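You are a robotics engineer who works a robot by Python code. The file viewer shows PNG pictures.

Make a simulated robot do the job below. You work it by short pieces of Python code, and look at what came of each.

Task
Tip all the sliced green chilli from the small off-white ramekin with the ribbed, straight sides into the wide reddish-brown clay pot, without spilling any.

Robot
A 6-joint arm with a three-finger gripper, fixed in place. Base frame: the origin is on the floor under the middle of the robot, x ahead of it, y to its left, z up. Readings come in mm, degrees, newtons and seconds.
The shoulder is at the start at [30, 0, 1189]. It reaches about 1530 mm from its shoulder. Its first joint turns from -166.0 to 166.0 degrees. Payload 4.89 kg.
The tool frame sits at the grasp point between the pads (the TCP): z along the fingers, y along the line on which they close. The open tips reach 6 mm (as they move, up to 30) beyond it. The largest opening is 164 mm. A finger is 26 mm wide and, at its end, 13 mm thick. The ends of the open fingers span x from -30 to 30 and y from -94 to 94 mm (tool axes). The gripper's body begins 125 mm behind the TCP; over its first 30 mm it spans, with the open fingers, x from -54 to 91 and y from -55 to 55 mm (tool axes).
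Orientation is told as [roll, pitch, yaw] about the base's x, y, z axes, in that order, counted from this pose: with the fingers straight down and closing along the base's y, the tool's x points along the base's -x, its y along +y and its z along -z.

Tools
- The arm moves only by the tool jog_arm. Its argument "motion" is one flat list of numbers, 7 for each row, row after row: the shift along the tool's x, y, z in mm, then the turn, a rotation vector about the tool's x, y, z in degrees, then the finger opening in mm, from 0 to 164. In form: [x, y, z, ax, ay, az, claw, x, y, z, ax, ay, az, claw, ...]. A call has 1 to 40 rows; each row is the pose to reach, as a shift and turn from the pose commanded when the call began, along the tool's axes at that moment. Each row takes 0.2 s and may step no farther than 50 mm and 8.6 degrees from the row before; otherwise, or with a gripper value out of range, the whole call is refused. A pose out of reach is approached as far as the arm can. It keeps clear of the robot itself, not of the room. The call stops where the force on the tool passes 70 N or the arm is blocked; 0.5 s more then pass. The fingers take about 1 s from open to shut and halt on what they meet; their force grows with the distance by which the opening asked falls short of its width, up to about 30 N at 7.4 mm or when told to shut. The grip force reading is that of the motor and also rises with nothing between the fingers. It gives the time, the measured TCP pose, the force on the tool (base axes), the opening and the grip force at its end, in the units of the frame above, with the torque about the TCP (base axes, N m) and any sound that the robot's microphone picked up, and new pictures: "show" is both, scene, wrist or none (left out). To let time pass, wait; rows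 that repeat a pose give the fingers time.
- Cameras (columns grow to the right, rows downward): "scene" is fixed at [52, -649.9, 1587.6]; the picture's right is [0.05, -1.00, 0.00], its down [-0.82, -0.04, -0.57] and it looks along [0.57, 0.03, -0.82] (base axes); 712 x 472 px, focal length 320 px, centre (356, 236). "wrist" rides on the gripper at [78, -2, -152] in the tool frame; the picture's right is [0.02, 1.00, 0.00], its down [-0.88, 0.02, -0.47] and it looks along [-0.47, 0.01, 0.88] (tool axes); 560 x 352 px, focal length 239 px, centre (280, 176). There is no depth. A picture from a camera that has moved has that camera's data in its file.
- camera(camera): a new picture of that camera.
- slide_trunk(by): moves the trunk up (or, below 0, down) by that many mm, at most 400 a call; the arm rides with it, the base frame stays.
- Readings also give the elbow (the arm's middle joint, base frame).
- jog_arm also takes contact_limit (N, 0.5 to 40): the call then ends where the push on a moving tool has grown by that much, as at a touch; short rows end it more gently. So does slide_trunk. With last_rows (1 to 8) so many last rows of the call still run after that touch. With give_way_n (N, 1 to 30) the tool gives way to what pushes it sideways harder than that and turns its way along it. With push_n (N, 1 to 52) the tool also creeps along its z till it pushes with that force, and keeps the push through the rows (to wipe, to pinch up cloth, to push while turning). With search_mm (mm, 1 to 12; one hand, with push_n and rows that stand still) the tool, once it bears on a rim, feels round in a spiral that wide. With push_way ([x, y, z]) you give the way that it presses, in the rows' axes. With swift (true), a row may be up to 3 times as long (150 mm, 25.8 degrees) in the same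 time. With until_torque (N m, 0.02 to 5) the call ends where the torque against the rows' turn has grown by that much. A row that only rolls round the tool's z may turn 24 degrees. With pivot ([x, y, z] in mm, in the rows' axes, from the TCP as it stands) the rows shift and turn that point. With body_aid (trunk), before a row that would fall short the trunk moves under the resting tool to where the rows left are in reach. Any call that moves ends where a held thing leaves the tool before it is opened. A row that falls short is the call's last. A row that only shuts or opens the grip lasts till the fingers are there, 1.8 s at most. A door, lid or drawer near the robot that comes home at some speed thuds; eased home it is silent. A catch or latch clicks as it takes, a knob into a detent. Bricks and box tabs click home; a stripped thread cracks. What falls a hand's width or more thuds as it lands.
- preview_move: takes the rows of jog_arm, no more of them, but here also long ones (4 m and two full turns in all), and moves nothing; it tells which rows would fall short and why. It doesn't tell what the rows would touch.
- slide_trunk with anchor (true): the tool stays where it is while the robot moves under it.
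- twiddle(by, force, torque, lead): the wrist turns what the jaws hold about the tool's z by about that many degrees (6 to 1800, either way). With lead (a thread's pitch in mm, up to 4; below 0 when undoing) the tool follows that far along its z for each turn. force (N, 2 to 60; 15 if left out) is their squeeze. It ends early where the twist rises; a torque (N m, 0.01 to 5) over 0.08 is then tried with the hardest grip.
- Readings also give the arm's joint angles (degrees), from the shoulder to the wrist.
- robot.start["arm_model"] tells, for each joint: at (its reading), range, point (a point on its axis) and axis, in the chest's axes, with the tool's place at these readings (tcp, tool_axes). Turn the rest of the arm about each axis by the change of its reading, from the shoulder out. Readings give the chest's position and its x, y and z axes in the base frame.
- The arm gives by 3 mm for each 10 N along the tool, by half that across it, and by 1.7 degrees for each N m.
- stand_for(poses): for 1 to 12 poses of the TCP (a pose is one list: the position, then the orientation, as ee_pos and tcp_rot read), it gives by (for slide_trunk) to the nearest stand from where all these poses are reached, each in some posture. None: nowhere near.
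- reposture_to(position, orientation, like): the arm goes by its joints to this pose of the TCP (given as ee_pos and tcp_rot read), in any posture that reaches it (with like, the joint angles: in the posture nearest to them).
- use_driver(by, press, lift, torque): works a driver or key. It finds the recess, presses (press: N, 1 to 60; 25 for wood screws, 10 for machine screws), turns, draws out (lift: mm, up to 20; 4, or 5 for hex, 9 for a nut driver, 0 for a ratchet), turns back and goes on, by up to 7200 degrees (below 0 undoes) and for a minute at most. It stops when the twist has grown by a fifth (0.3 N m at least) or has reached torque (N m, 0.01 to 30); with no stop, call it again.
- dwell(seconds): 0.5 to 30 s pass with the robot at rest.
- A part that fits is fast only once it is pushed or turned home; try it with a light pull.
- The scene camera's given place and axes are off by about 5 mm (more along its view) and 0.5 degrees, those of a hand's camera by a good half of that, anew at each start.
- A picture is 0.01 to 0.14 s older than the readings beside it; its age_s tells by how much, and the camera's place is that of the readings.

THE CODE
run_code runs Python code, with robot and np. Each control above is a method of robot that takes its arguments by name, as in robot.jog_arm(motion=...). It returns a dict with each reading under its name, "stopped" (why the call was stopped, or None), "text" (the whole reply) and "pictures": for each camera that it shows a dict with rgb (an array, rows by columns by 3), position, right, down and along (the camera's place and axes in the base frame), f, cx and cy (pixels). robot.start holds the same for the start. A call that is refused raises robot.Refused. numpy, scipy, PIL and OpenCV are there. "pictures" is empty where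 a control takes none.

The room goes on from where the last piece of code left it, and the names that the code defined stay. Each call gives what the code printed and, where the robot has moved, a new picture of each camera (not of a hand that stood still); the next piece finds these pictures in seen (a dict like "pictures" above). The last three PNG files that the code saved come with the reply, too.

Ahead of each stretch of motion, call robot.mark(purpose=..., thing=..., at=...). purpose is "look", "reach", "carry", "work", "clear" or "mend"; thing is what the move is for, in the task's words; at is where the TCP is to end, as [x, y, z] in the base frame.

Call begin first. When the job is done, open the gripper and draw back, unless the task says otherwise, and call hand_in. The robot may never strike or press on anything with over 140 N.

Request:
begin()

```text
The code runs in /workdir/runs/start0.
time_s: 0.0
ee_pos: [233.0, -607.4, 1374.8]
tcp_rot: [0.0, -0.2, -0.1]
wrist_force: [-0.2, -0.4, -0.2]
wrist_torque: [0.01, -0.01, 0.02]
opening: 163.5
grip_force: 0.1
joint angles: [71.5, 0.4, 0.0, 101.7, 0.0, 90.0, -71.5]
elbow: [30.6, -5.0, 1781.2]
trunk travel left (down, up): [-236.0, 154.0]
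chest position: [0.3, -0.1, 1188.4]
chest axes: [[1.0, 0.0002, 0.0], [-0.0002, 1.0, 0.0], [0.0, 0.0, 1.0]]
at 0 s; pictures: scene, wrist
```

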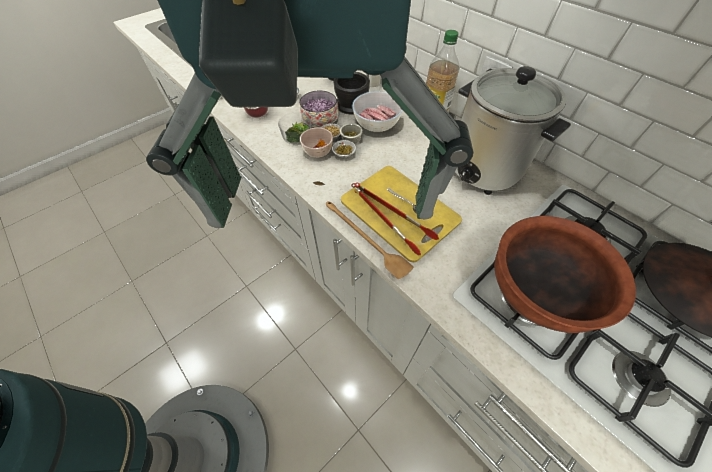

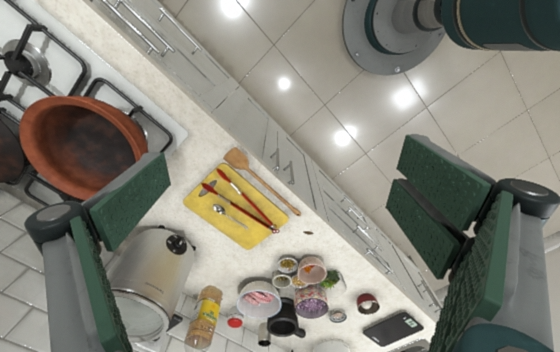

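```python
from PIL import Image
import json
S=robot.start
print({k:v for k,v in S.items() if k not in('pictures',)})
for k,p in S['pictures'].items():
    print(k,{a:b for a,b in p.items() if a!='rgb'})
def crop(p,box,name,s=6):
    im=Image.fromarray(p['rgb']).crop(box); im=im.resize((im.width*s,im.height*s),Image.BICUBIC); im.save(name)
P0=S['pictures']
crop(P0['scene'],(260,60,420,190),'a.png',7)
crop(P0['wrist'],(220,230,380,352),'b.png',7)
crop(P0['scene'],(0,0,712,472),'c.png',2)
```

```text
{'stopped': None, 'text': 'time_s: 0.0\nee_pos: [233.0, -607.4, 1374.8]\ntcp_rot: [0.0, -0.2, -0.1]\nwrist_force: [-0.2, -0.4, -0.2]\nwrist_torque: [0.01, -0.01, 0.02]\nopening: 163.5\ngrip_force: 0.1\njoint angles: [71.5, 0.4, 0.0, 101.7, 0.0, 90.0, -71.5]\nelbow: [30.6, -5.0, 1781.2]\ntrunk travel left (down, up): [-236.0, 154.0]\nchest position: [0.3, -0.1, 1188.4]\nchest axes: [[1.0, 0.0002, 0.0], [-0.0002, 1.0, 0.0], [0.0, 0.0, 1.0]]', 'time_s': 0.0, 'ee_pos': [233.0, -607.4, 1374.8], 'tcp_rot': [0.0, -0.2, -0.1], 'wrist_force': [-0.2, -0.4, -0.2], 'wrist_torque': [0.01, -0.01, 0.02], 'opening': 163.5, 'grip_force': 0.1, 'joint angles': [71.5, 0.4, 0.0, 101.7, 0.0, 90.0, -71.5], 'elbow': [30.6, -5.0, 1781.2], 'trunk travel left (down, up)': [-236.0, 154.0], 'chest position': [0.3, -0.1, 1188.4], 'chest axes': [[1.0, 0.0002, 0.0], [-0.0002, 1.0, 0.0], [0.0, 0.0, 1.0]], 'arm_model': {'at': [71.47, 0.4, 0.0, 101.7, 0.0, 90.0, -71.48], 'range': [[-164.0, 164.0], [-52.0, 84.0], [0.0, 0.0], [28.0, 167.0], [-164.0, 164.0], [-115.0, 115.0], [-172.0, 172.0]], 'point': [[30.0, 0.0, -178.0], [30.0, 0.0, 0.0], [30.4, -1.2, 177.8], [31.3, -3.9, 592.8], [201.6, -512.0, 481.8], [233.4, -606.8, 481.8], [233.4, -606.8, 416.8]], 'axis': [[0.0, 0.0, -1.0], [0.0, 0.0, 0.0], [0.0, 0.0, 0.0],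 [0.0, 0.0, 0.0], [0.3179, -0.9481, 0.0], [0.9481, 0.3179, -0.0001], [-0.0001, 0.0, -1.0]], 'slides': [False, False, False, False, False, False, False], 'tcp': [233.4, -606.8, 184.8], 'tool_axes': [[-1.0, -0.0002, 0.0001], [-0.0002, 1.0, 0.0], [-0.0001, 0.0, -1.0]]}}
scene {'position': array([  52. , -649.9, 1587.6]), 'right': array([ 0.0471, -0.9989,  0.    ]), 'down': array([-0.8192, -0.0387, -0.5722]), 'along': array([ 0.5715,  0.027 , -0.8201]), 'f': 320.0, 'cx': 356.0, 'cy': 236.0, 'age_s': 0.084}
wrist {'position': array([ 155.5, -608.3, 1525.3]), 'right': array([-0.0227,  0.9998, -0.0011]), 'down': array([0.881 , 0.0206, 0.4725]), 'along': array([ 0.4724,  0.0098, -0.8813]), 'f': 239.3, 'cx': 280.0, 'cy': 176.0, 'age_s': 0.074}
at 0 s; pictures: a.png, b.png, c.png
```

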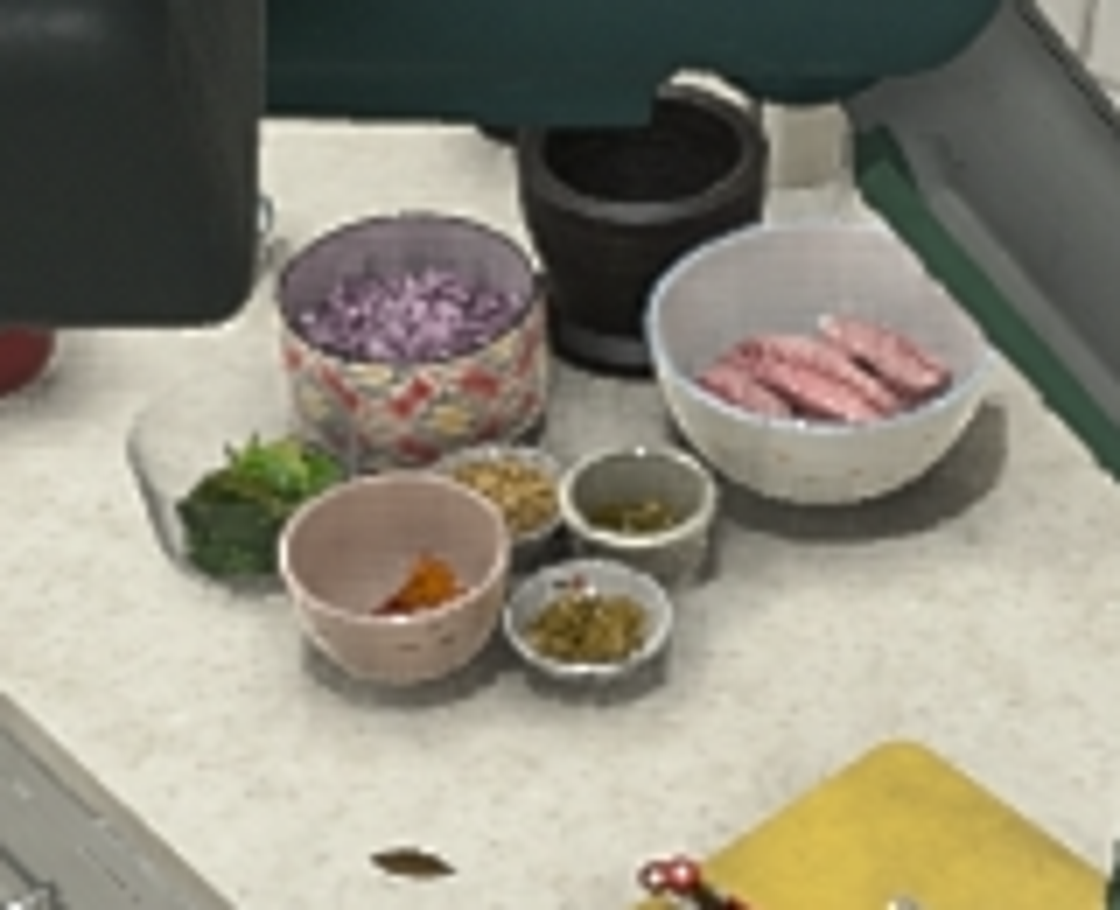

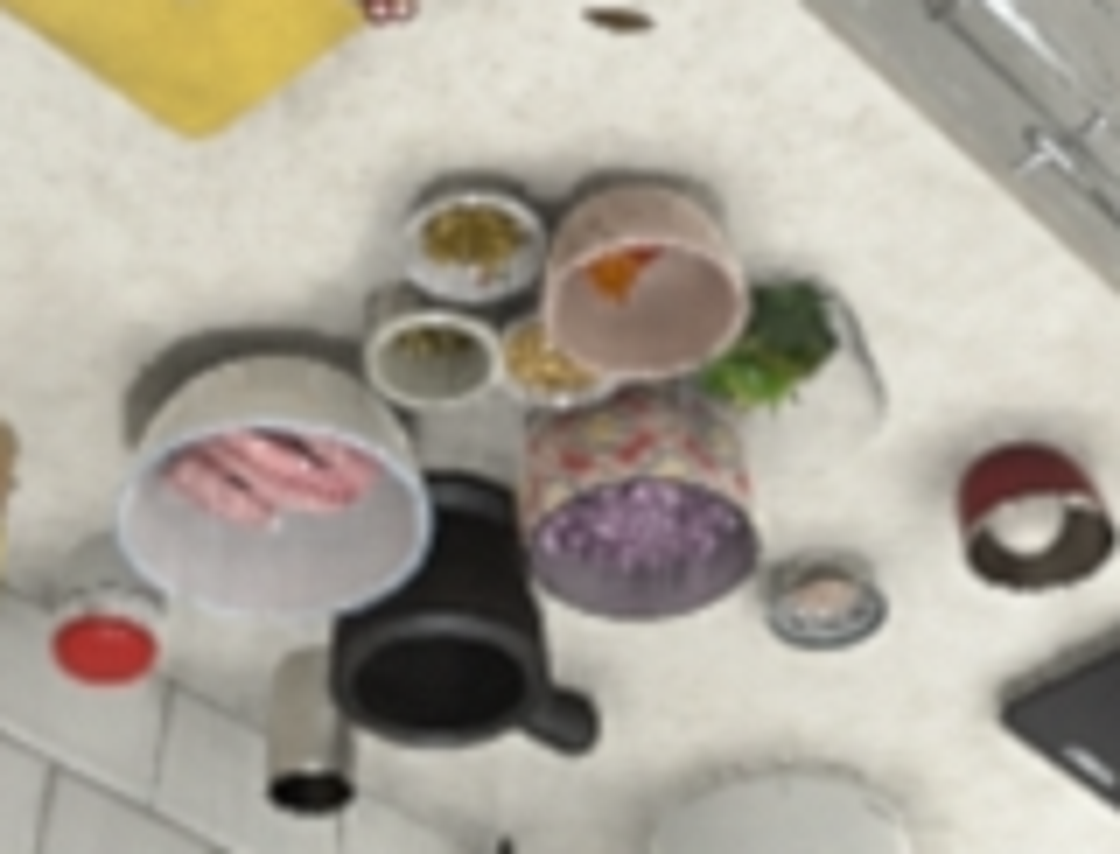

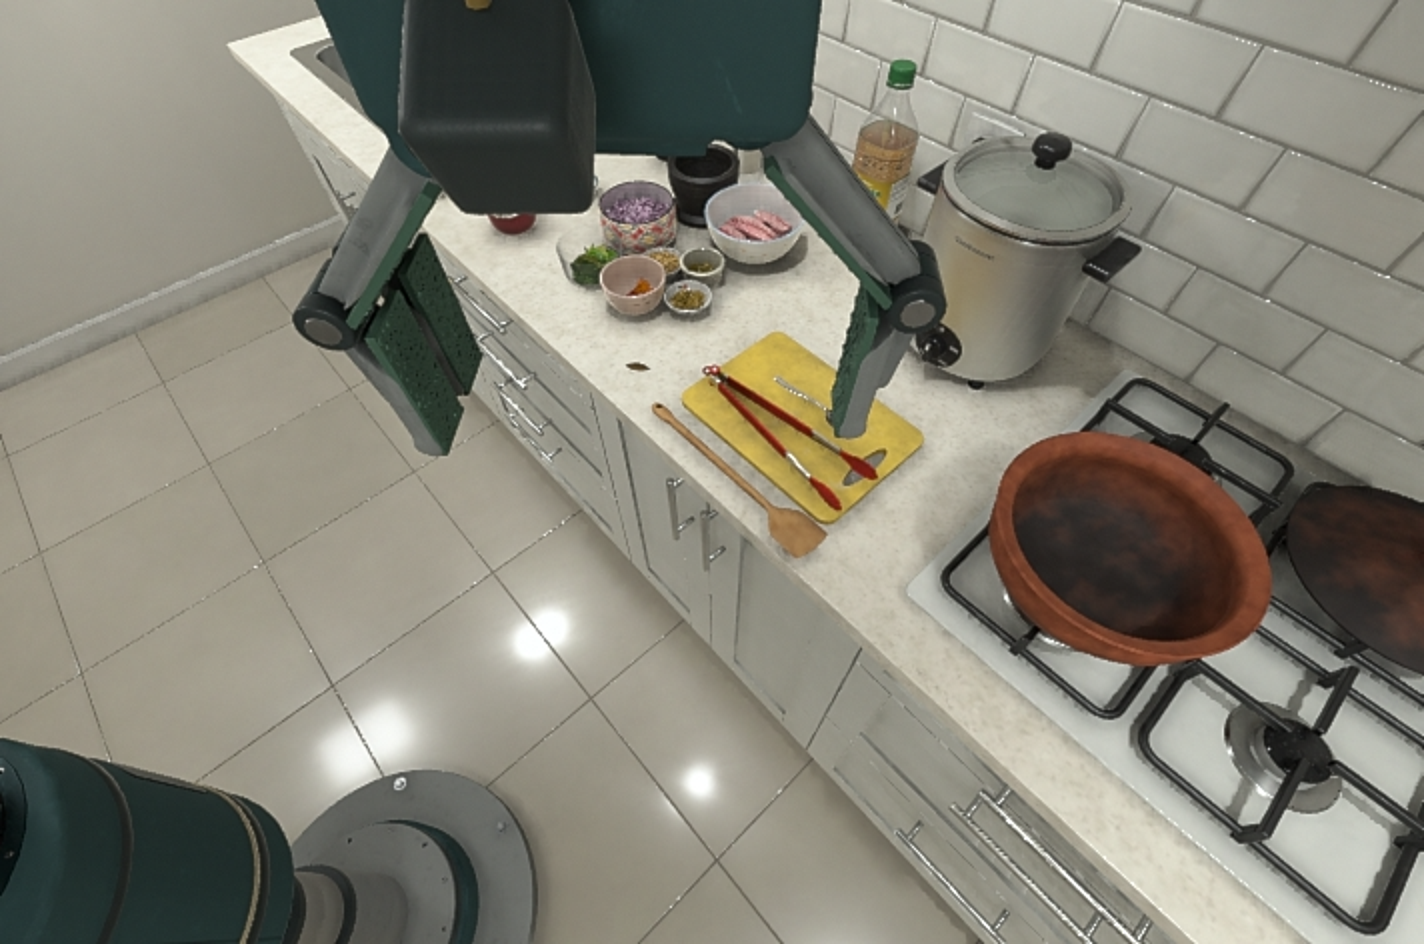

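```python
from scipy.spatial.transform import Rotation as Rot
def ray(p,u,v):
    d=p['along']+p['right']*(u-p['cx'])/p['f']+p['down']*(v-p['cy'])/p['f']
    return np.array(p['position']),d/np.linalg.norm(d)
def tri(obs):
    A=np.zeros((3,3));b=np.zeros(3)
    for p,u,v in obs:
        o,d=ray(p,u,v);M=np.eye(3)-np.outer(d,d);A+=M;b+=M@o
    X=np.linalg.solve(A,b)
    return X.round(1),[np.round(proj(p,X)-[u,v],1) for p,u,v in obs]
def proj(p,X):
    d=np.asarray(X)-p['position']
    z=d@p['along']
    return np.stack([p['cx']+p['f']*(d@p['right'])/z,p['cy']+p['f']*(d@p['down'])/z],-1)
def onz(p,u,v,z):
    o,d=ray(p,u,v);return o+d*(z-o[2])/d[2]
def avg(cam,n=8):
    ps=[robot.camera(camera=cam)['pictures'][cam] for i in range(n)]
    p=dict(ps[-1]);p['rgb']=np.mean([q['rgb'].astype(float) for q in ps],0).round().astype(np.uint8);return p
s0=avg('scene');w0=avg('wrist')
sa=lambda x,y:(s0,260+x/7,60+y/7)
wb=lambda x,y:(w0,220+x/7,230+y/7)
print('leaf',tri([sa(412,862),wb(619,18)]))
print('ramekin rim',tri([sa(638,497),wb(432,357)]))
print('front dish',tri([sa(588,617),wb(474,247)]))
print('pink',tri([sa(394,546),wb(646,307)]))
print('onion',tri([sa(410,289),wb(643,547)]))
print('board',tri([sa(897,741),wb(198,138)]))
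for z in (850,880,900,920): print(z,onz(*sa(412,862),z),onz(*wb(619,18),z))
crop(s0,(300,100,400,180),'a.png',12)
crop(w0,(240,245,340,325),'b.png',12)
```

```text
leaf (array([ 659.9, -514.7,  955.8]), [array([-2. ,  0.7]), array([-1.7,  0.6])])
ramekin rim (array([ 977.9, -586.4,  885.1]), [array([-0.9,  1.2]), array([-0.7,  1.1])])
front dish (array([ 885.3, -567. ,  887.5]), [array([-1.2,  1.2]), array([-1.,  1.])])
pink (array([ 836. , -488.1,  964.7]), [array([-1.7,  1. ]), array([-1.4,  0.9])])
onion (array([1247.8, -435.8,  821.7]), [array([-0.8,  1.2]), array([-0.6,  1.1])])
board (array([ 808.6, -712.4,  887.2]), [array([-0.9,  1.2]), array([-0.8,  1. ])])
850 [ 764.9611439  -498.09093662  850.        ] [ 750.30154481 -491.2259008   850.        ]
880 [ 735.96326658 -504.26538334  880.        ] [ 723.87766454 -496.42688255  880.        ]
900 [ 716.63134836 -508.38168116  900.        ] [ 706.26174436 -499.89420372  900.        ]
920 [ 697.29943014 -512.49797897  920.        ] [ 688.64582419 -503.36152488  920.        ]
at 0 s; pictures: a.png, b.png
```

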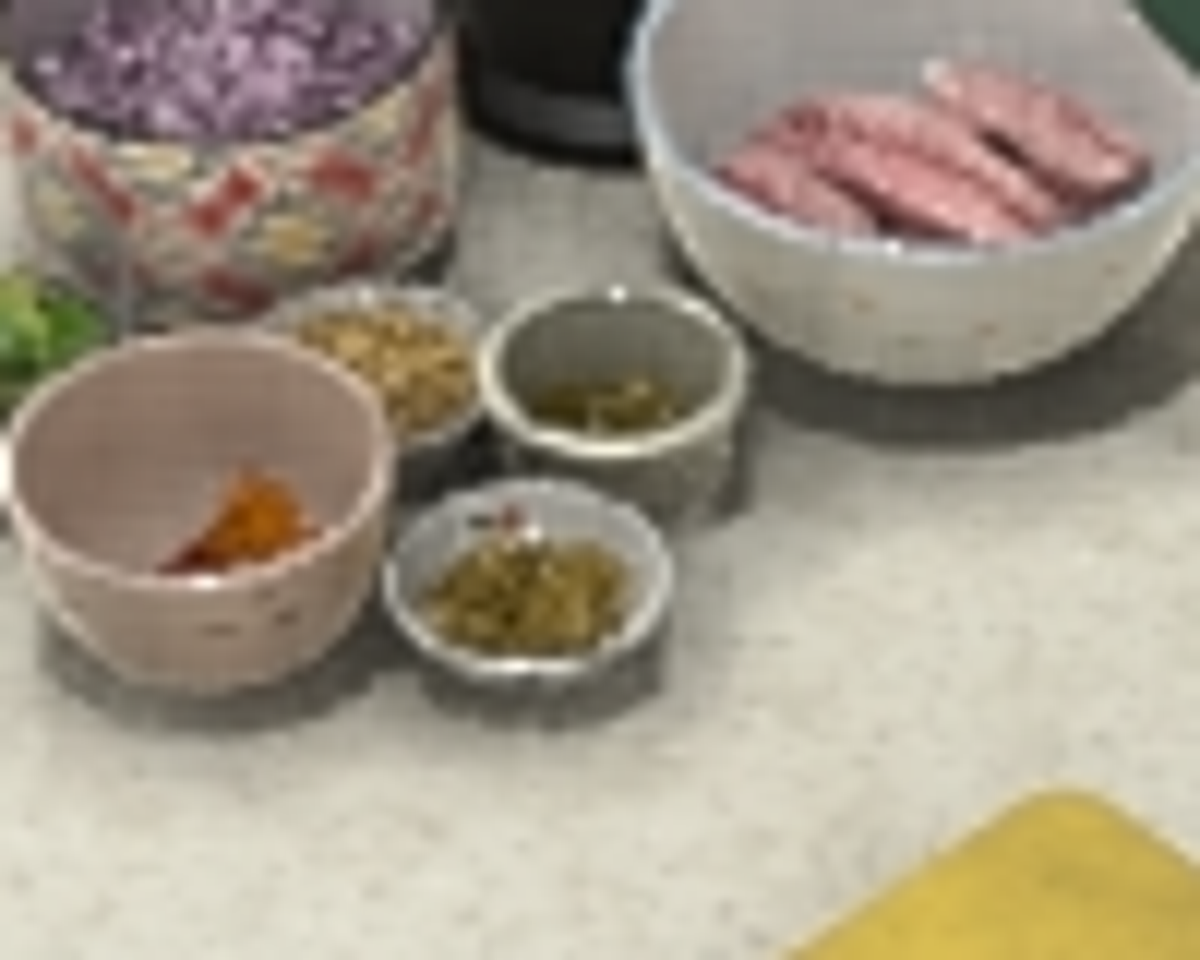

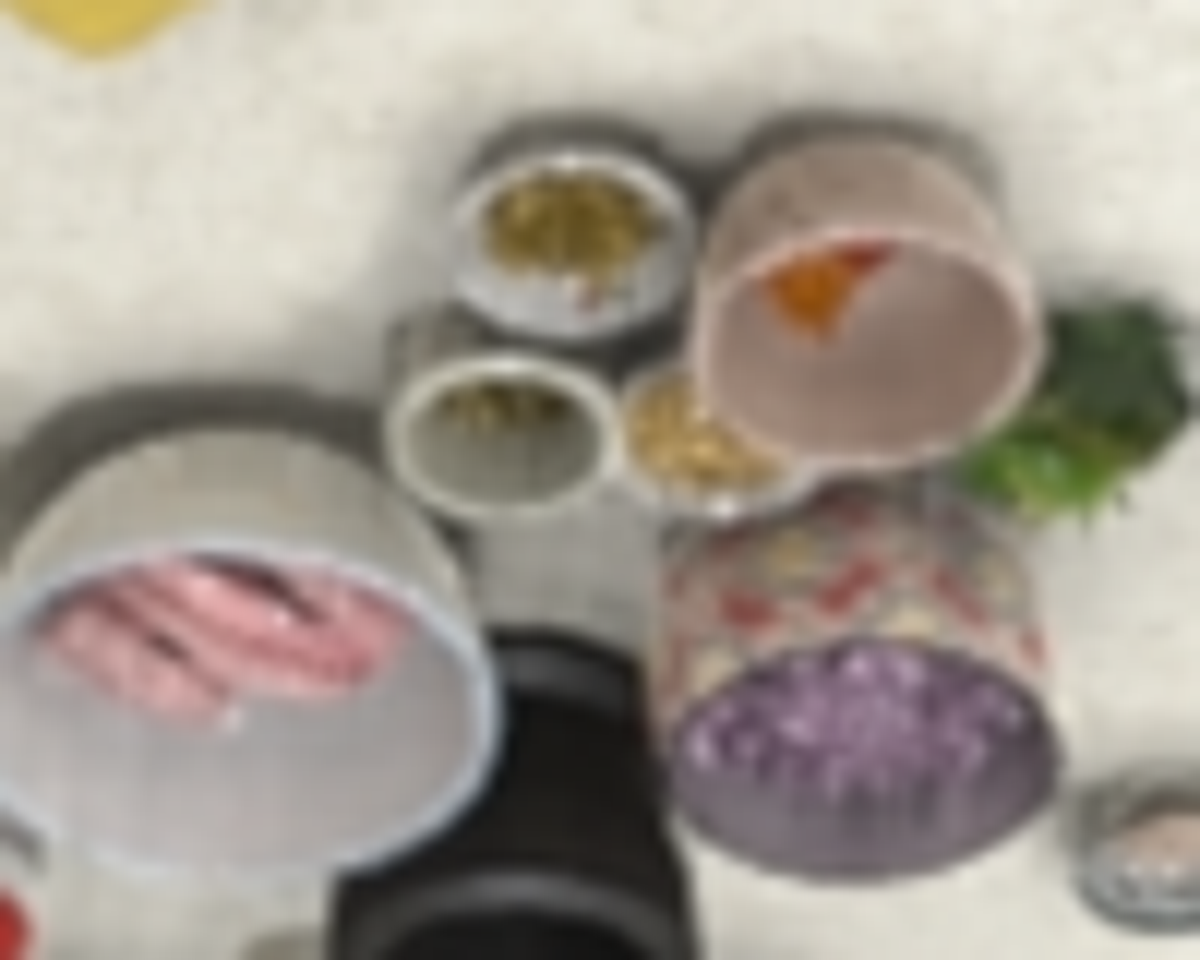

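```python
import cv2
def ortho(p,z,x0,x1,y0,y1,s=1.0):
    # picture up=+x, right=-y
    xs=np.arange(x1,x0,-1/s);ys=np.arange(y1,y0,-1/s)
    Y,X=np.meshgrid(ys,xs);P=np.stack([X,Y,np.full_like(X,z)],-1)
    uv=proj(p,P).astype(np.float32)-0.5
    return cv2.remap(p['rgb'],uv[...,0],uv[...,1],cv2.INTER_CUBIC)
a=ortho(s0,900,0,1300,-1400,-200,0.7);b=ortho(w0,900,0,1300,-1400,-200,0.7)
Image.fromarray(np.hstack([a,b])).save('a.png')
a=ortho(s0,0,-100,1300,-900,500,0.6);b=ortho(w0,0,-100,1300,-900,500,0.6)
Image.fromarray(np.hstack([a,b])).save('b.png')
def shift(z,x,y,r):
    a=cv2.cvtColor(ortho(s0,z,x-r,x+r,y-r,y+r),cv2.COLOR_RGB2GRAY);m=40
    b=cv2.cvtColor(ortho(w0,z,x-r-m,x+r+m,y-r-m,y+r+m),cv2.COLOR_RGB2GRAY)
    c=cv2.matchTemplate(b,a,cv2.TM_CCOEFF_NORMED);i,j=np.unravel_index(c.argmax(),c.shape)
    return -(i-m),-(j-m),round(float(c.max()),2)
for nm,z,x,y,r in [('floor',0,500,-200,150),('floor',0,250,-450,150),('floor',0,650,100,150),('leaf',900,716,-508,40),('spat',900,480,-730,50),('tongs',900,660,-630,50),('hob',900,380,-890,40),('burn',900,220,-1200,60)]:
    print(nm,shift(z,x,y,r))
```

```text
floor (np.int64(12), np.int64(34), 0.96)
floor (np.int64(19), np.int64(40), 0.88)
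floor (np.int64(20), np.int64(-19), 0.71)
leaf (np.int64(-8), np.int64(9), 0.98)
spat (np.int64(-8), np.int64(8), 0.94)
tongs (np.int64(-11), np.int64(6), 0.98)
hob (np.int64(-9), np.int64(6), 0.98)
burn (np.int64(-9), np.int64(6), 0.88)
at 0 s; pictures: a.png, b.png
```

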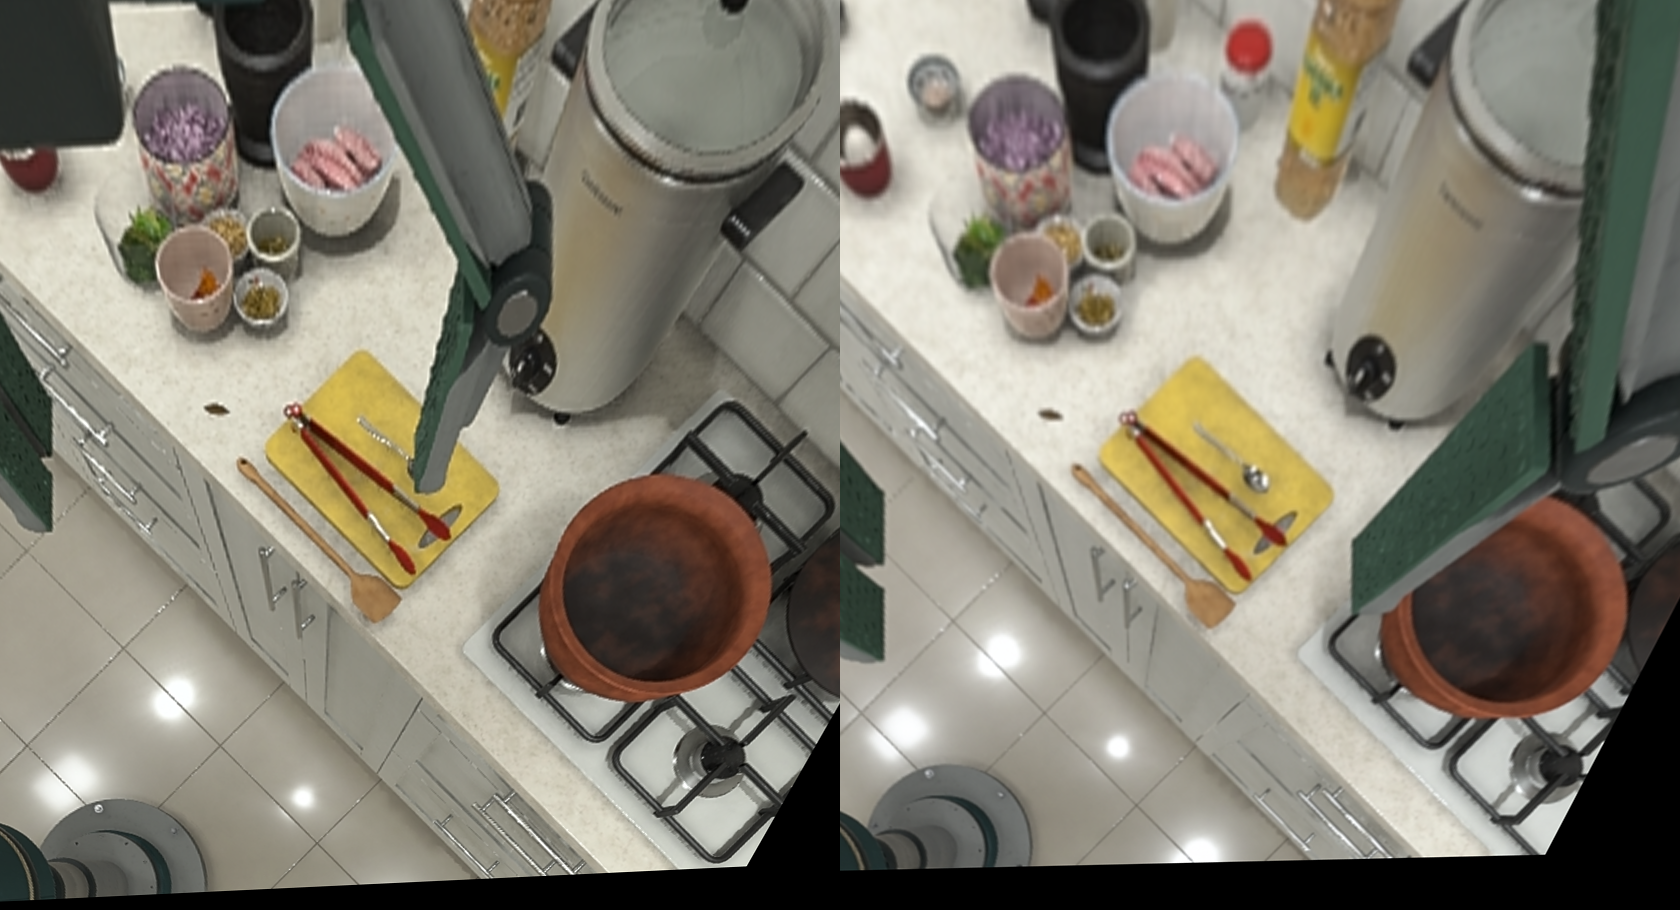

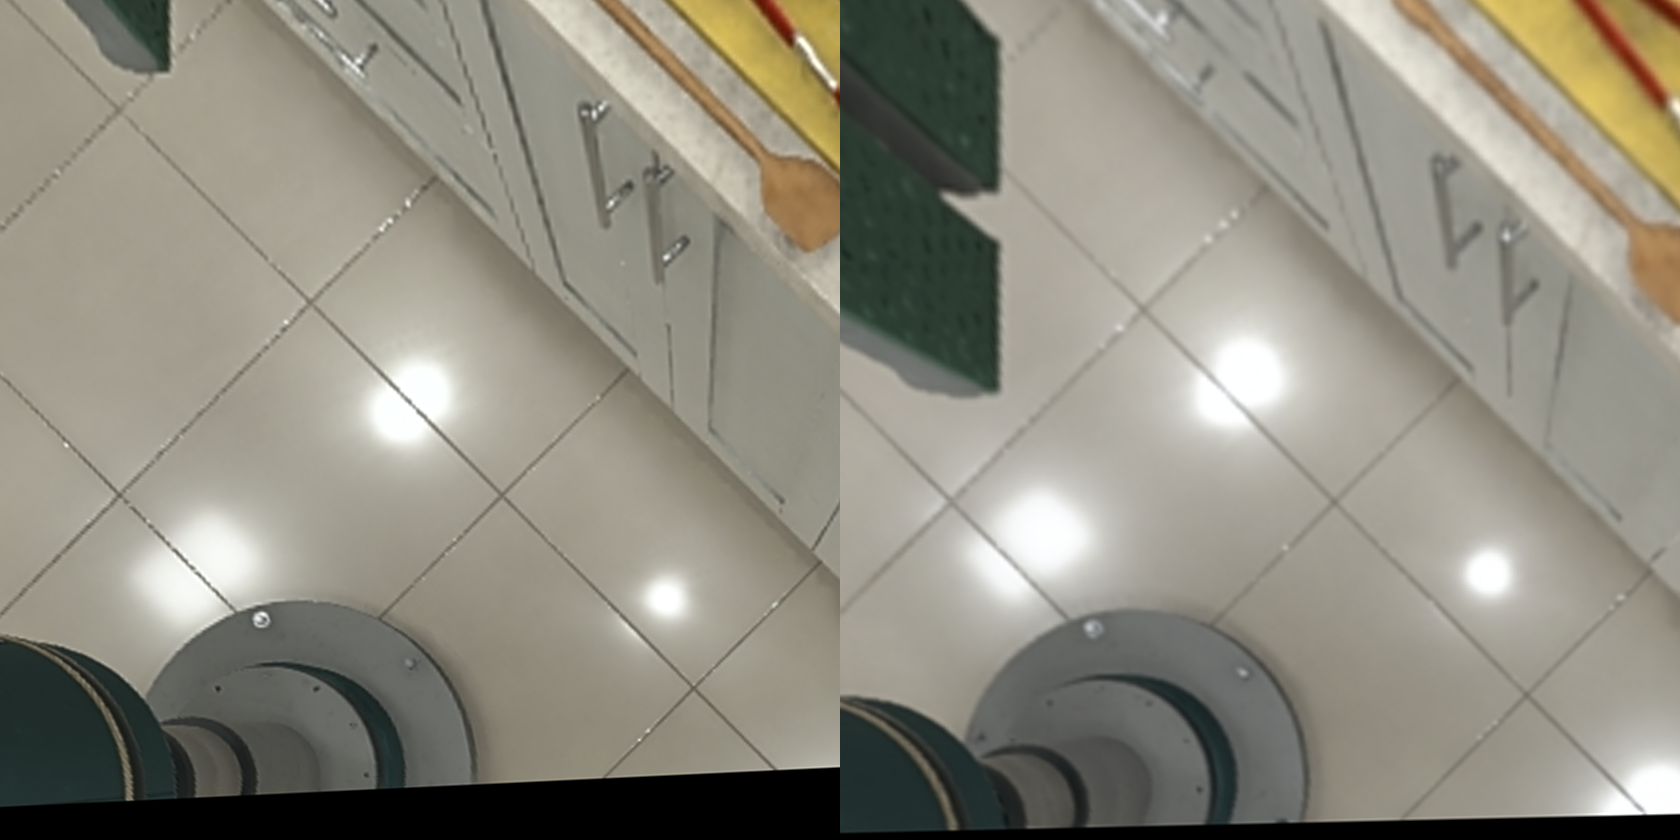

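```python
R0=np.diag([-1.,1,-1])
def rpy2R(r): return Rot.from_euler('xyz',r,degrees=True).as_matrix()@R0
def R2rpy(R): return Rot.from_matrix(R@R0.T).as_euler('xyz',degrees=True)
cmd={'p':np.array(S['ee_pos']),'R':rpy2R([0,0,0]),'g':164.}
def resample(fn,vmax=42,wmax=7,ease=True,nmin=3):
    # fn(s)->(p,R,g); smooth time law, by arc length
    ss=np.linspace(0,1,401);Q=[fn(s) for s in ss]
    d=[max(np.linalg.norm(b[0]-a[0])/vmax,np.degrees(Rot.from_matrix(a[1].T@b[1]).magnitude())/wmax,1e-6) for a,b in zip(Q,Q[1:])]
    L=np.r_[0,np.cumsum(d)];T=L[-1]
    ramp=min(3.0,T) if ease else 0
    n=max(nmin,int(np.ceil(T+ramp)))
    t=np.linspace(0,n,2001);r=max(min(ramp,n/2),1e-6)
    v=np.sin(np.pi/2*np.clip(np.minimum(t,n-t)/r,0,1))**2
    c=np.r_[0,np.cumsum((v[1:]+v[:-1])/2)];c*=T/c[-1]
    return [fn(float(np.interp(np.interp(k,t,c),L,ss))) for k in range(1,n+1)]
def rows(poses):
    m=[]
    for p,R,g in poses:
        m+=list(cmd['R'].T@(p-cmd['p']))+list(Rot.from_matrix(cmd['R'].T@R).as_rotvec(degrees=True))+[g]
    return [float(x) for x in m]
def line(p,R=None,g=None):
    p0,Ra,g0=cmd['p'].copy(),cmd['R'].copy(),cmd['g'];p=np.array(p,float)
    R=Ra if R is None else R;g=g0 if g is None else g
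    rv=Rot.from_matrix(Ra.T@R).as_rotvec()
    return lambda s:(p0+(p-p0)*s,Ra@Rot.from_rotvec(rv*s).as_matrix(),g0+(g-g0)*s)
log=[]
def run(poses,**k):
    r=robot.jog_arm(motion=rows(poses),**k);print(r['text']);log.append(r)
    if r['stopped'] is None: cmd.update(p=poses[-1][0].copy(),R=poses[-1][1].copy(),g=poses[-1][2])
    else: cmd.update(p=np.array(r['ee_pos']),R=rpy2R(r['tcp_rot']));print('STOPPED',r['stopped'])
    print('cmd',cmd['p'].round(1),R2rpy(cmd['R']).round(1))
    return r
ps=resample(line([880,-545,1110],g=100),vmax=47)
print(len(ps),robot.preview_move(motion=rows(ps))['text'])
robot.mark(purpose='reach',thing='small off-white ramekin with sliced green chilli',at=[880,-545,1110])
r=run(ps)
s1=avg('scene');w1=avg('wrist')
crop(w1,(0,0,560,352),'a.png',3)
crop(s1,(0,0,712,472),'b.png',2)
```

```text
18 every row is in reach
time_s: 4.2
ee_pos: [879.6, -543.7, 1108.3]
tcp_rot: [0.3, -0.2, 0.1]
wrist_force: [0.1, 0.9, -0.4]
wrist_torque: [-0.01, -0.03, -0.01]
opening: 99.5
grip_force: 0.1
joint angles: [32.7, 43.2, 0.0, 113.2, 0.3, 90.0, -32.7]
elbow: [370.6, -220.5, 1622.1]
joints allow a turn about the tool's z of: [200.0, -140.0]
trunk travel left (down, up): [-236.0, 154.0]
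chest position: [0.3, -0.1, 1188.4]
chest axes: [[1.0, 0.0001, 0.0], [-0.0001, 1.0, 0.0], [0.0, 0.0, 1.0]]
cmd [ 880. -545. 1110.] [0. 0. 0.]
at 4 s; pictures: scene, wrist, a.png, b.png
```

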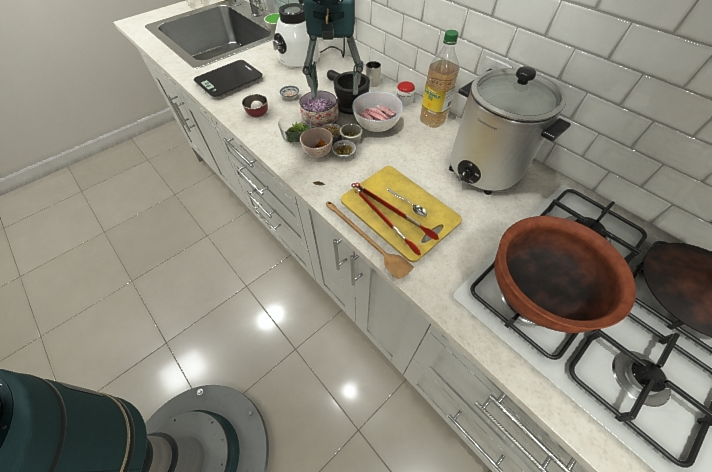

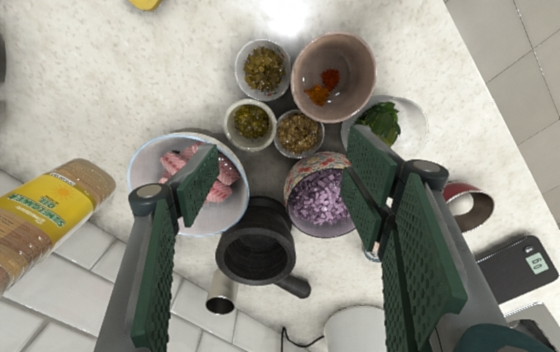

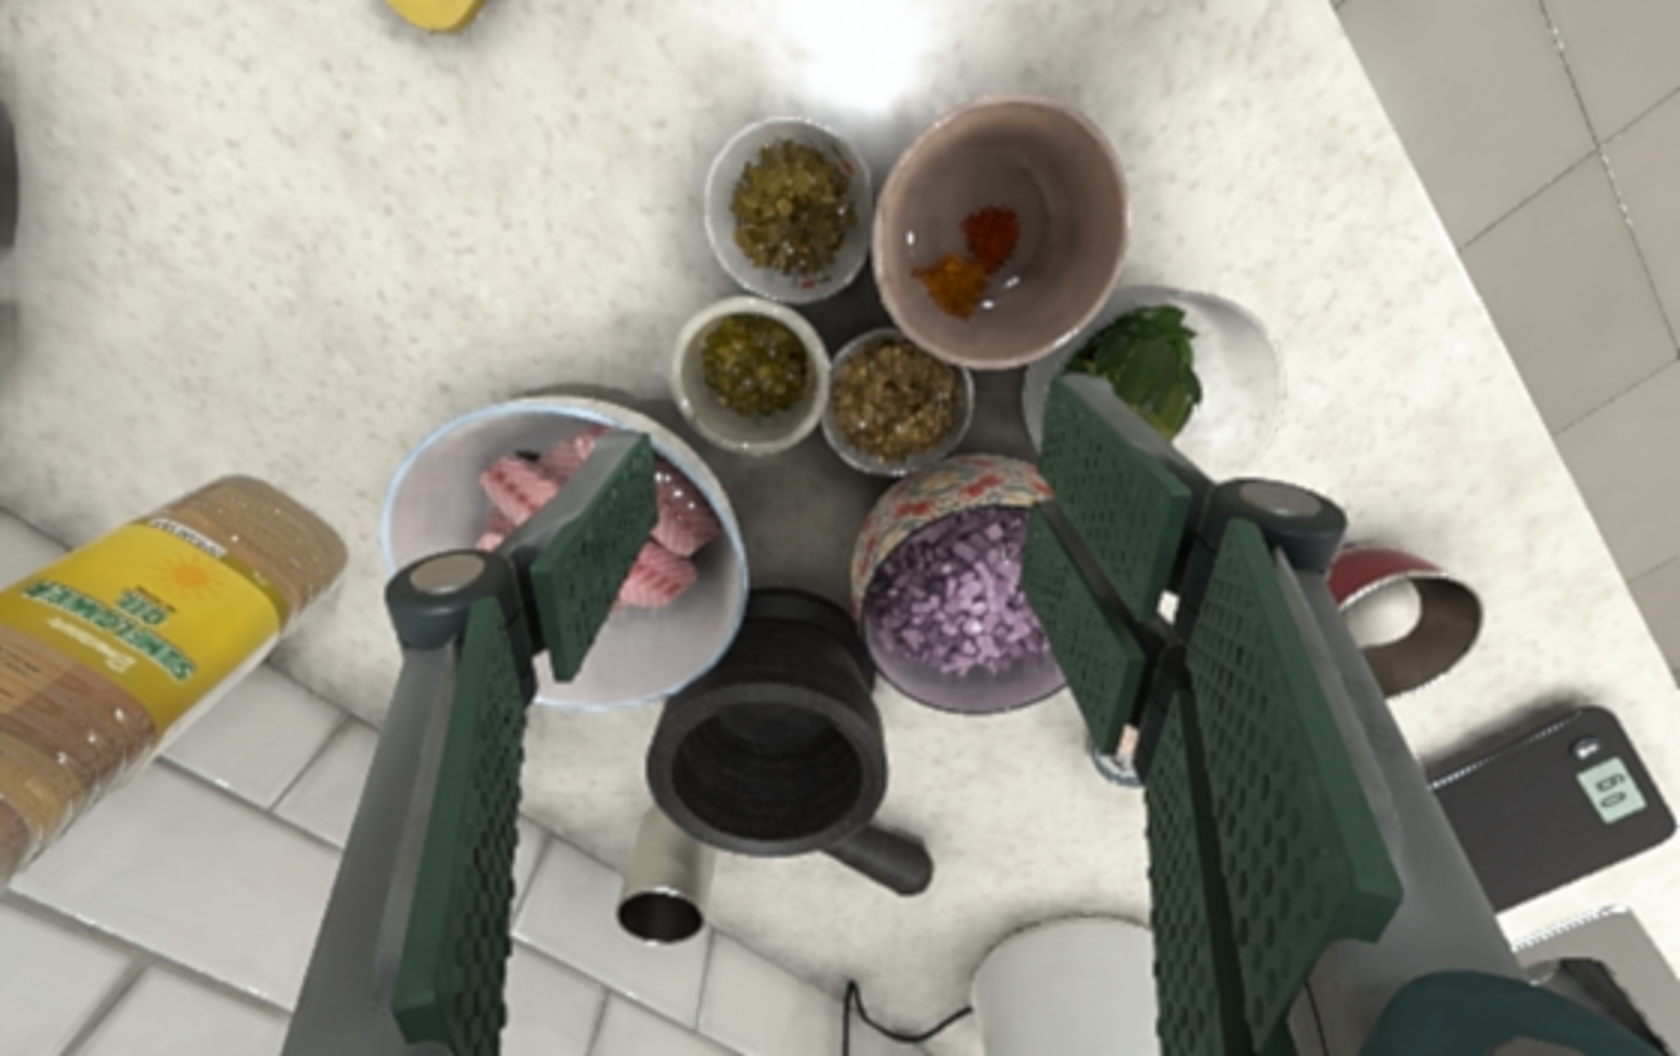

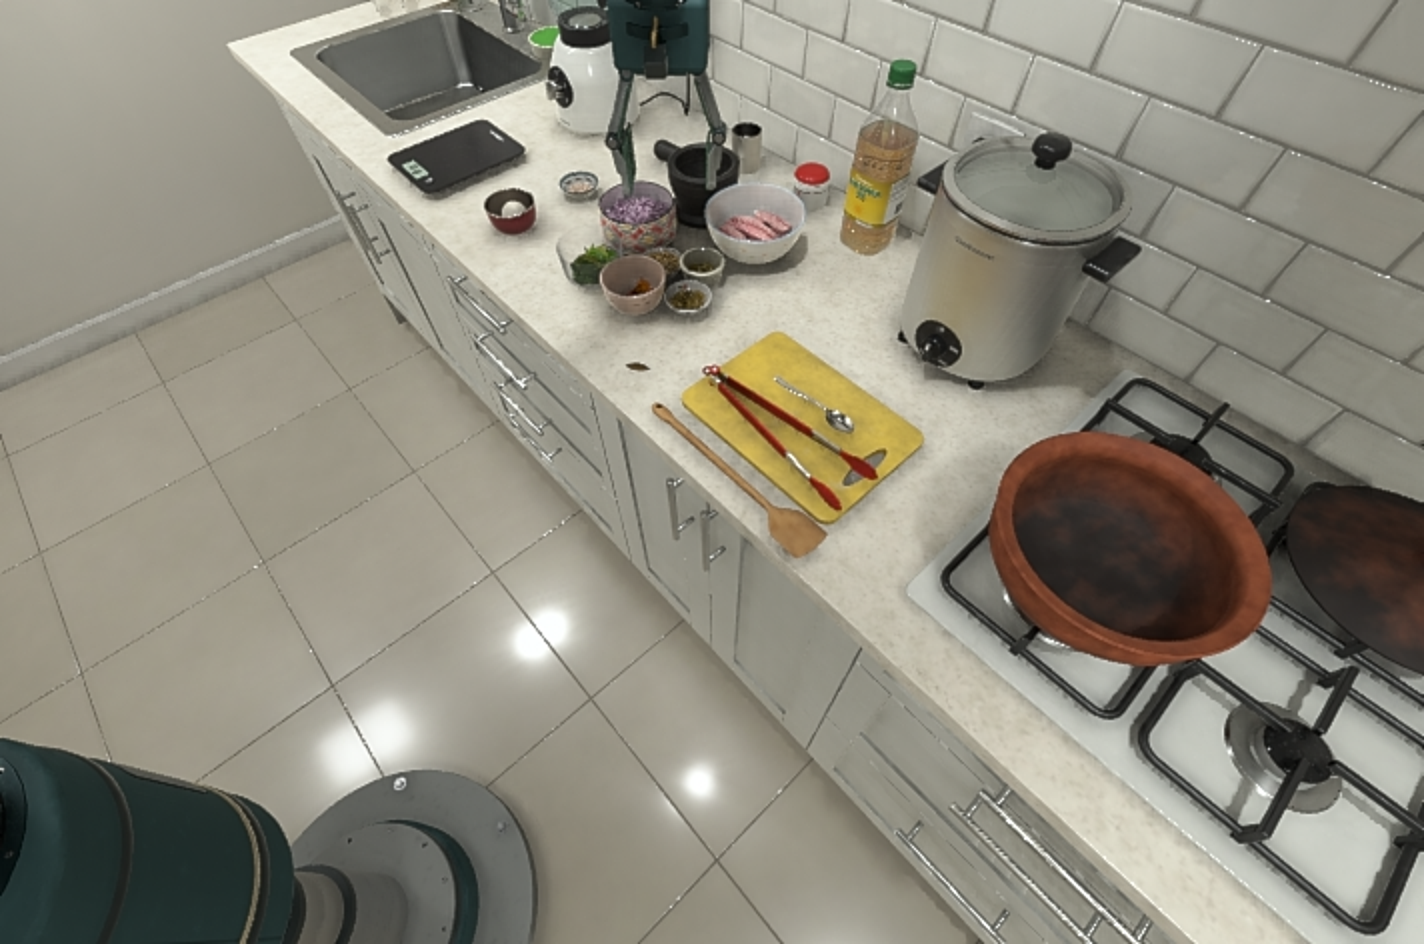

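```python
print({a:b for a,b in w1.items() if a!='rgb'})
wc=lambda x,y:(w1,x/3,y/3)
s12=lambda x,y:(s0,300+x/12,100+y/12)
w12=lambda x,y:(w0,240+x/12,245+y/12)
for nm,a,b,c in [('ram',s12(614,372),w12(502,436),wc(750,375)),('front',s12(530,577),w12(574,244),wc(788,211)),('pink',s12(198,456),w12(866,348),wc(1000,236)),('board',sa(897,741),wb(198,138),wc(440,32))]:
    print(nm,tri([a,c]),tri([b,c]))
crop(w1,(205,25,345,175),'a.png',8)
crop(w1,(110,110,380,300),'b.png',5)
```

```text
{'position': array([ 801.7, -545.8, 1259.3]), 'right': array([-0.0218,  0.9998,  0.0019]), 'down': array([0.8792, 0.0183, 0.476 ]), 'along': array([ 0.476 ,  0.012 , -0.8794]), 'f': 239.3, 'cx': 280.0, 'cy': 176.0, 'age_s': 0.092}
ram (array([ 894.8, -588.8,  950.8]), [array([-2. ,  0.5]), array([-4.6,  1.1])]) (array([ 895. , -584.4,  946. ]), [array([ 0.3, -0.1]), array([-0.9,  0.2])])
front (array([ 828.9, -571.5,  938.5]), [array([-1.8,  0.2]), array([-4.5,  0.7])]) (array([ 828.5, -566.2,  932.7]), [array([-0., -0.]), array([0.1, 0. ])])
pink (array([ 832.1, -490.1,  972.4]), [array([-1.7, -0.3]), array([-4.6, -0. ])]) (array([ 833. , -483.5,  963.9]), [array([0.1, 0. ]), array([-0.3,  0. ])])
board (array([ 770. , -706.5,  924. ]), [array([-1.8,  0.9]), array([-5. ,  1.3])]) (array([ 768.5, -703. ,  920.8]), [array([ 0.3, -0.1]), array([-0.9,  0.2])])
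at 4 s; pictures: a.png, b.png
```

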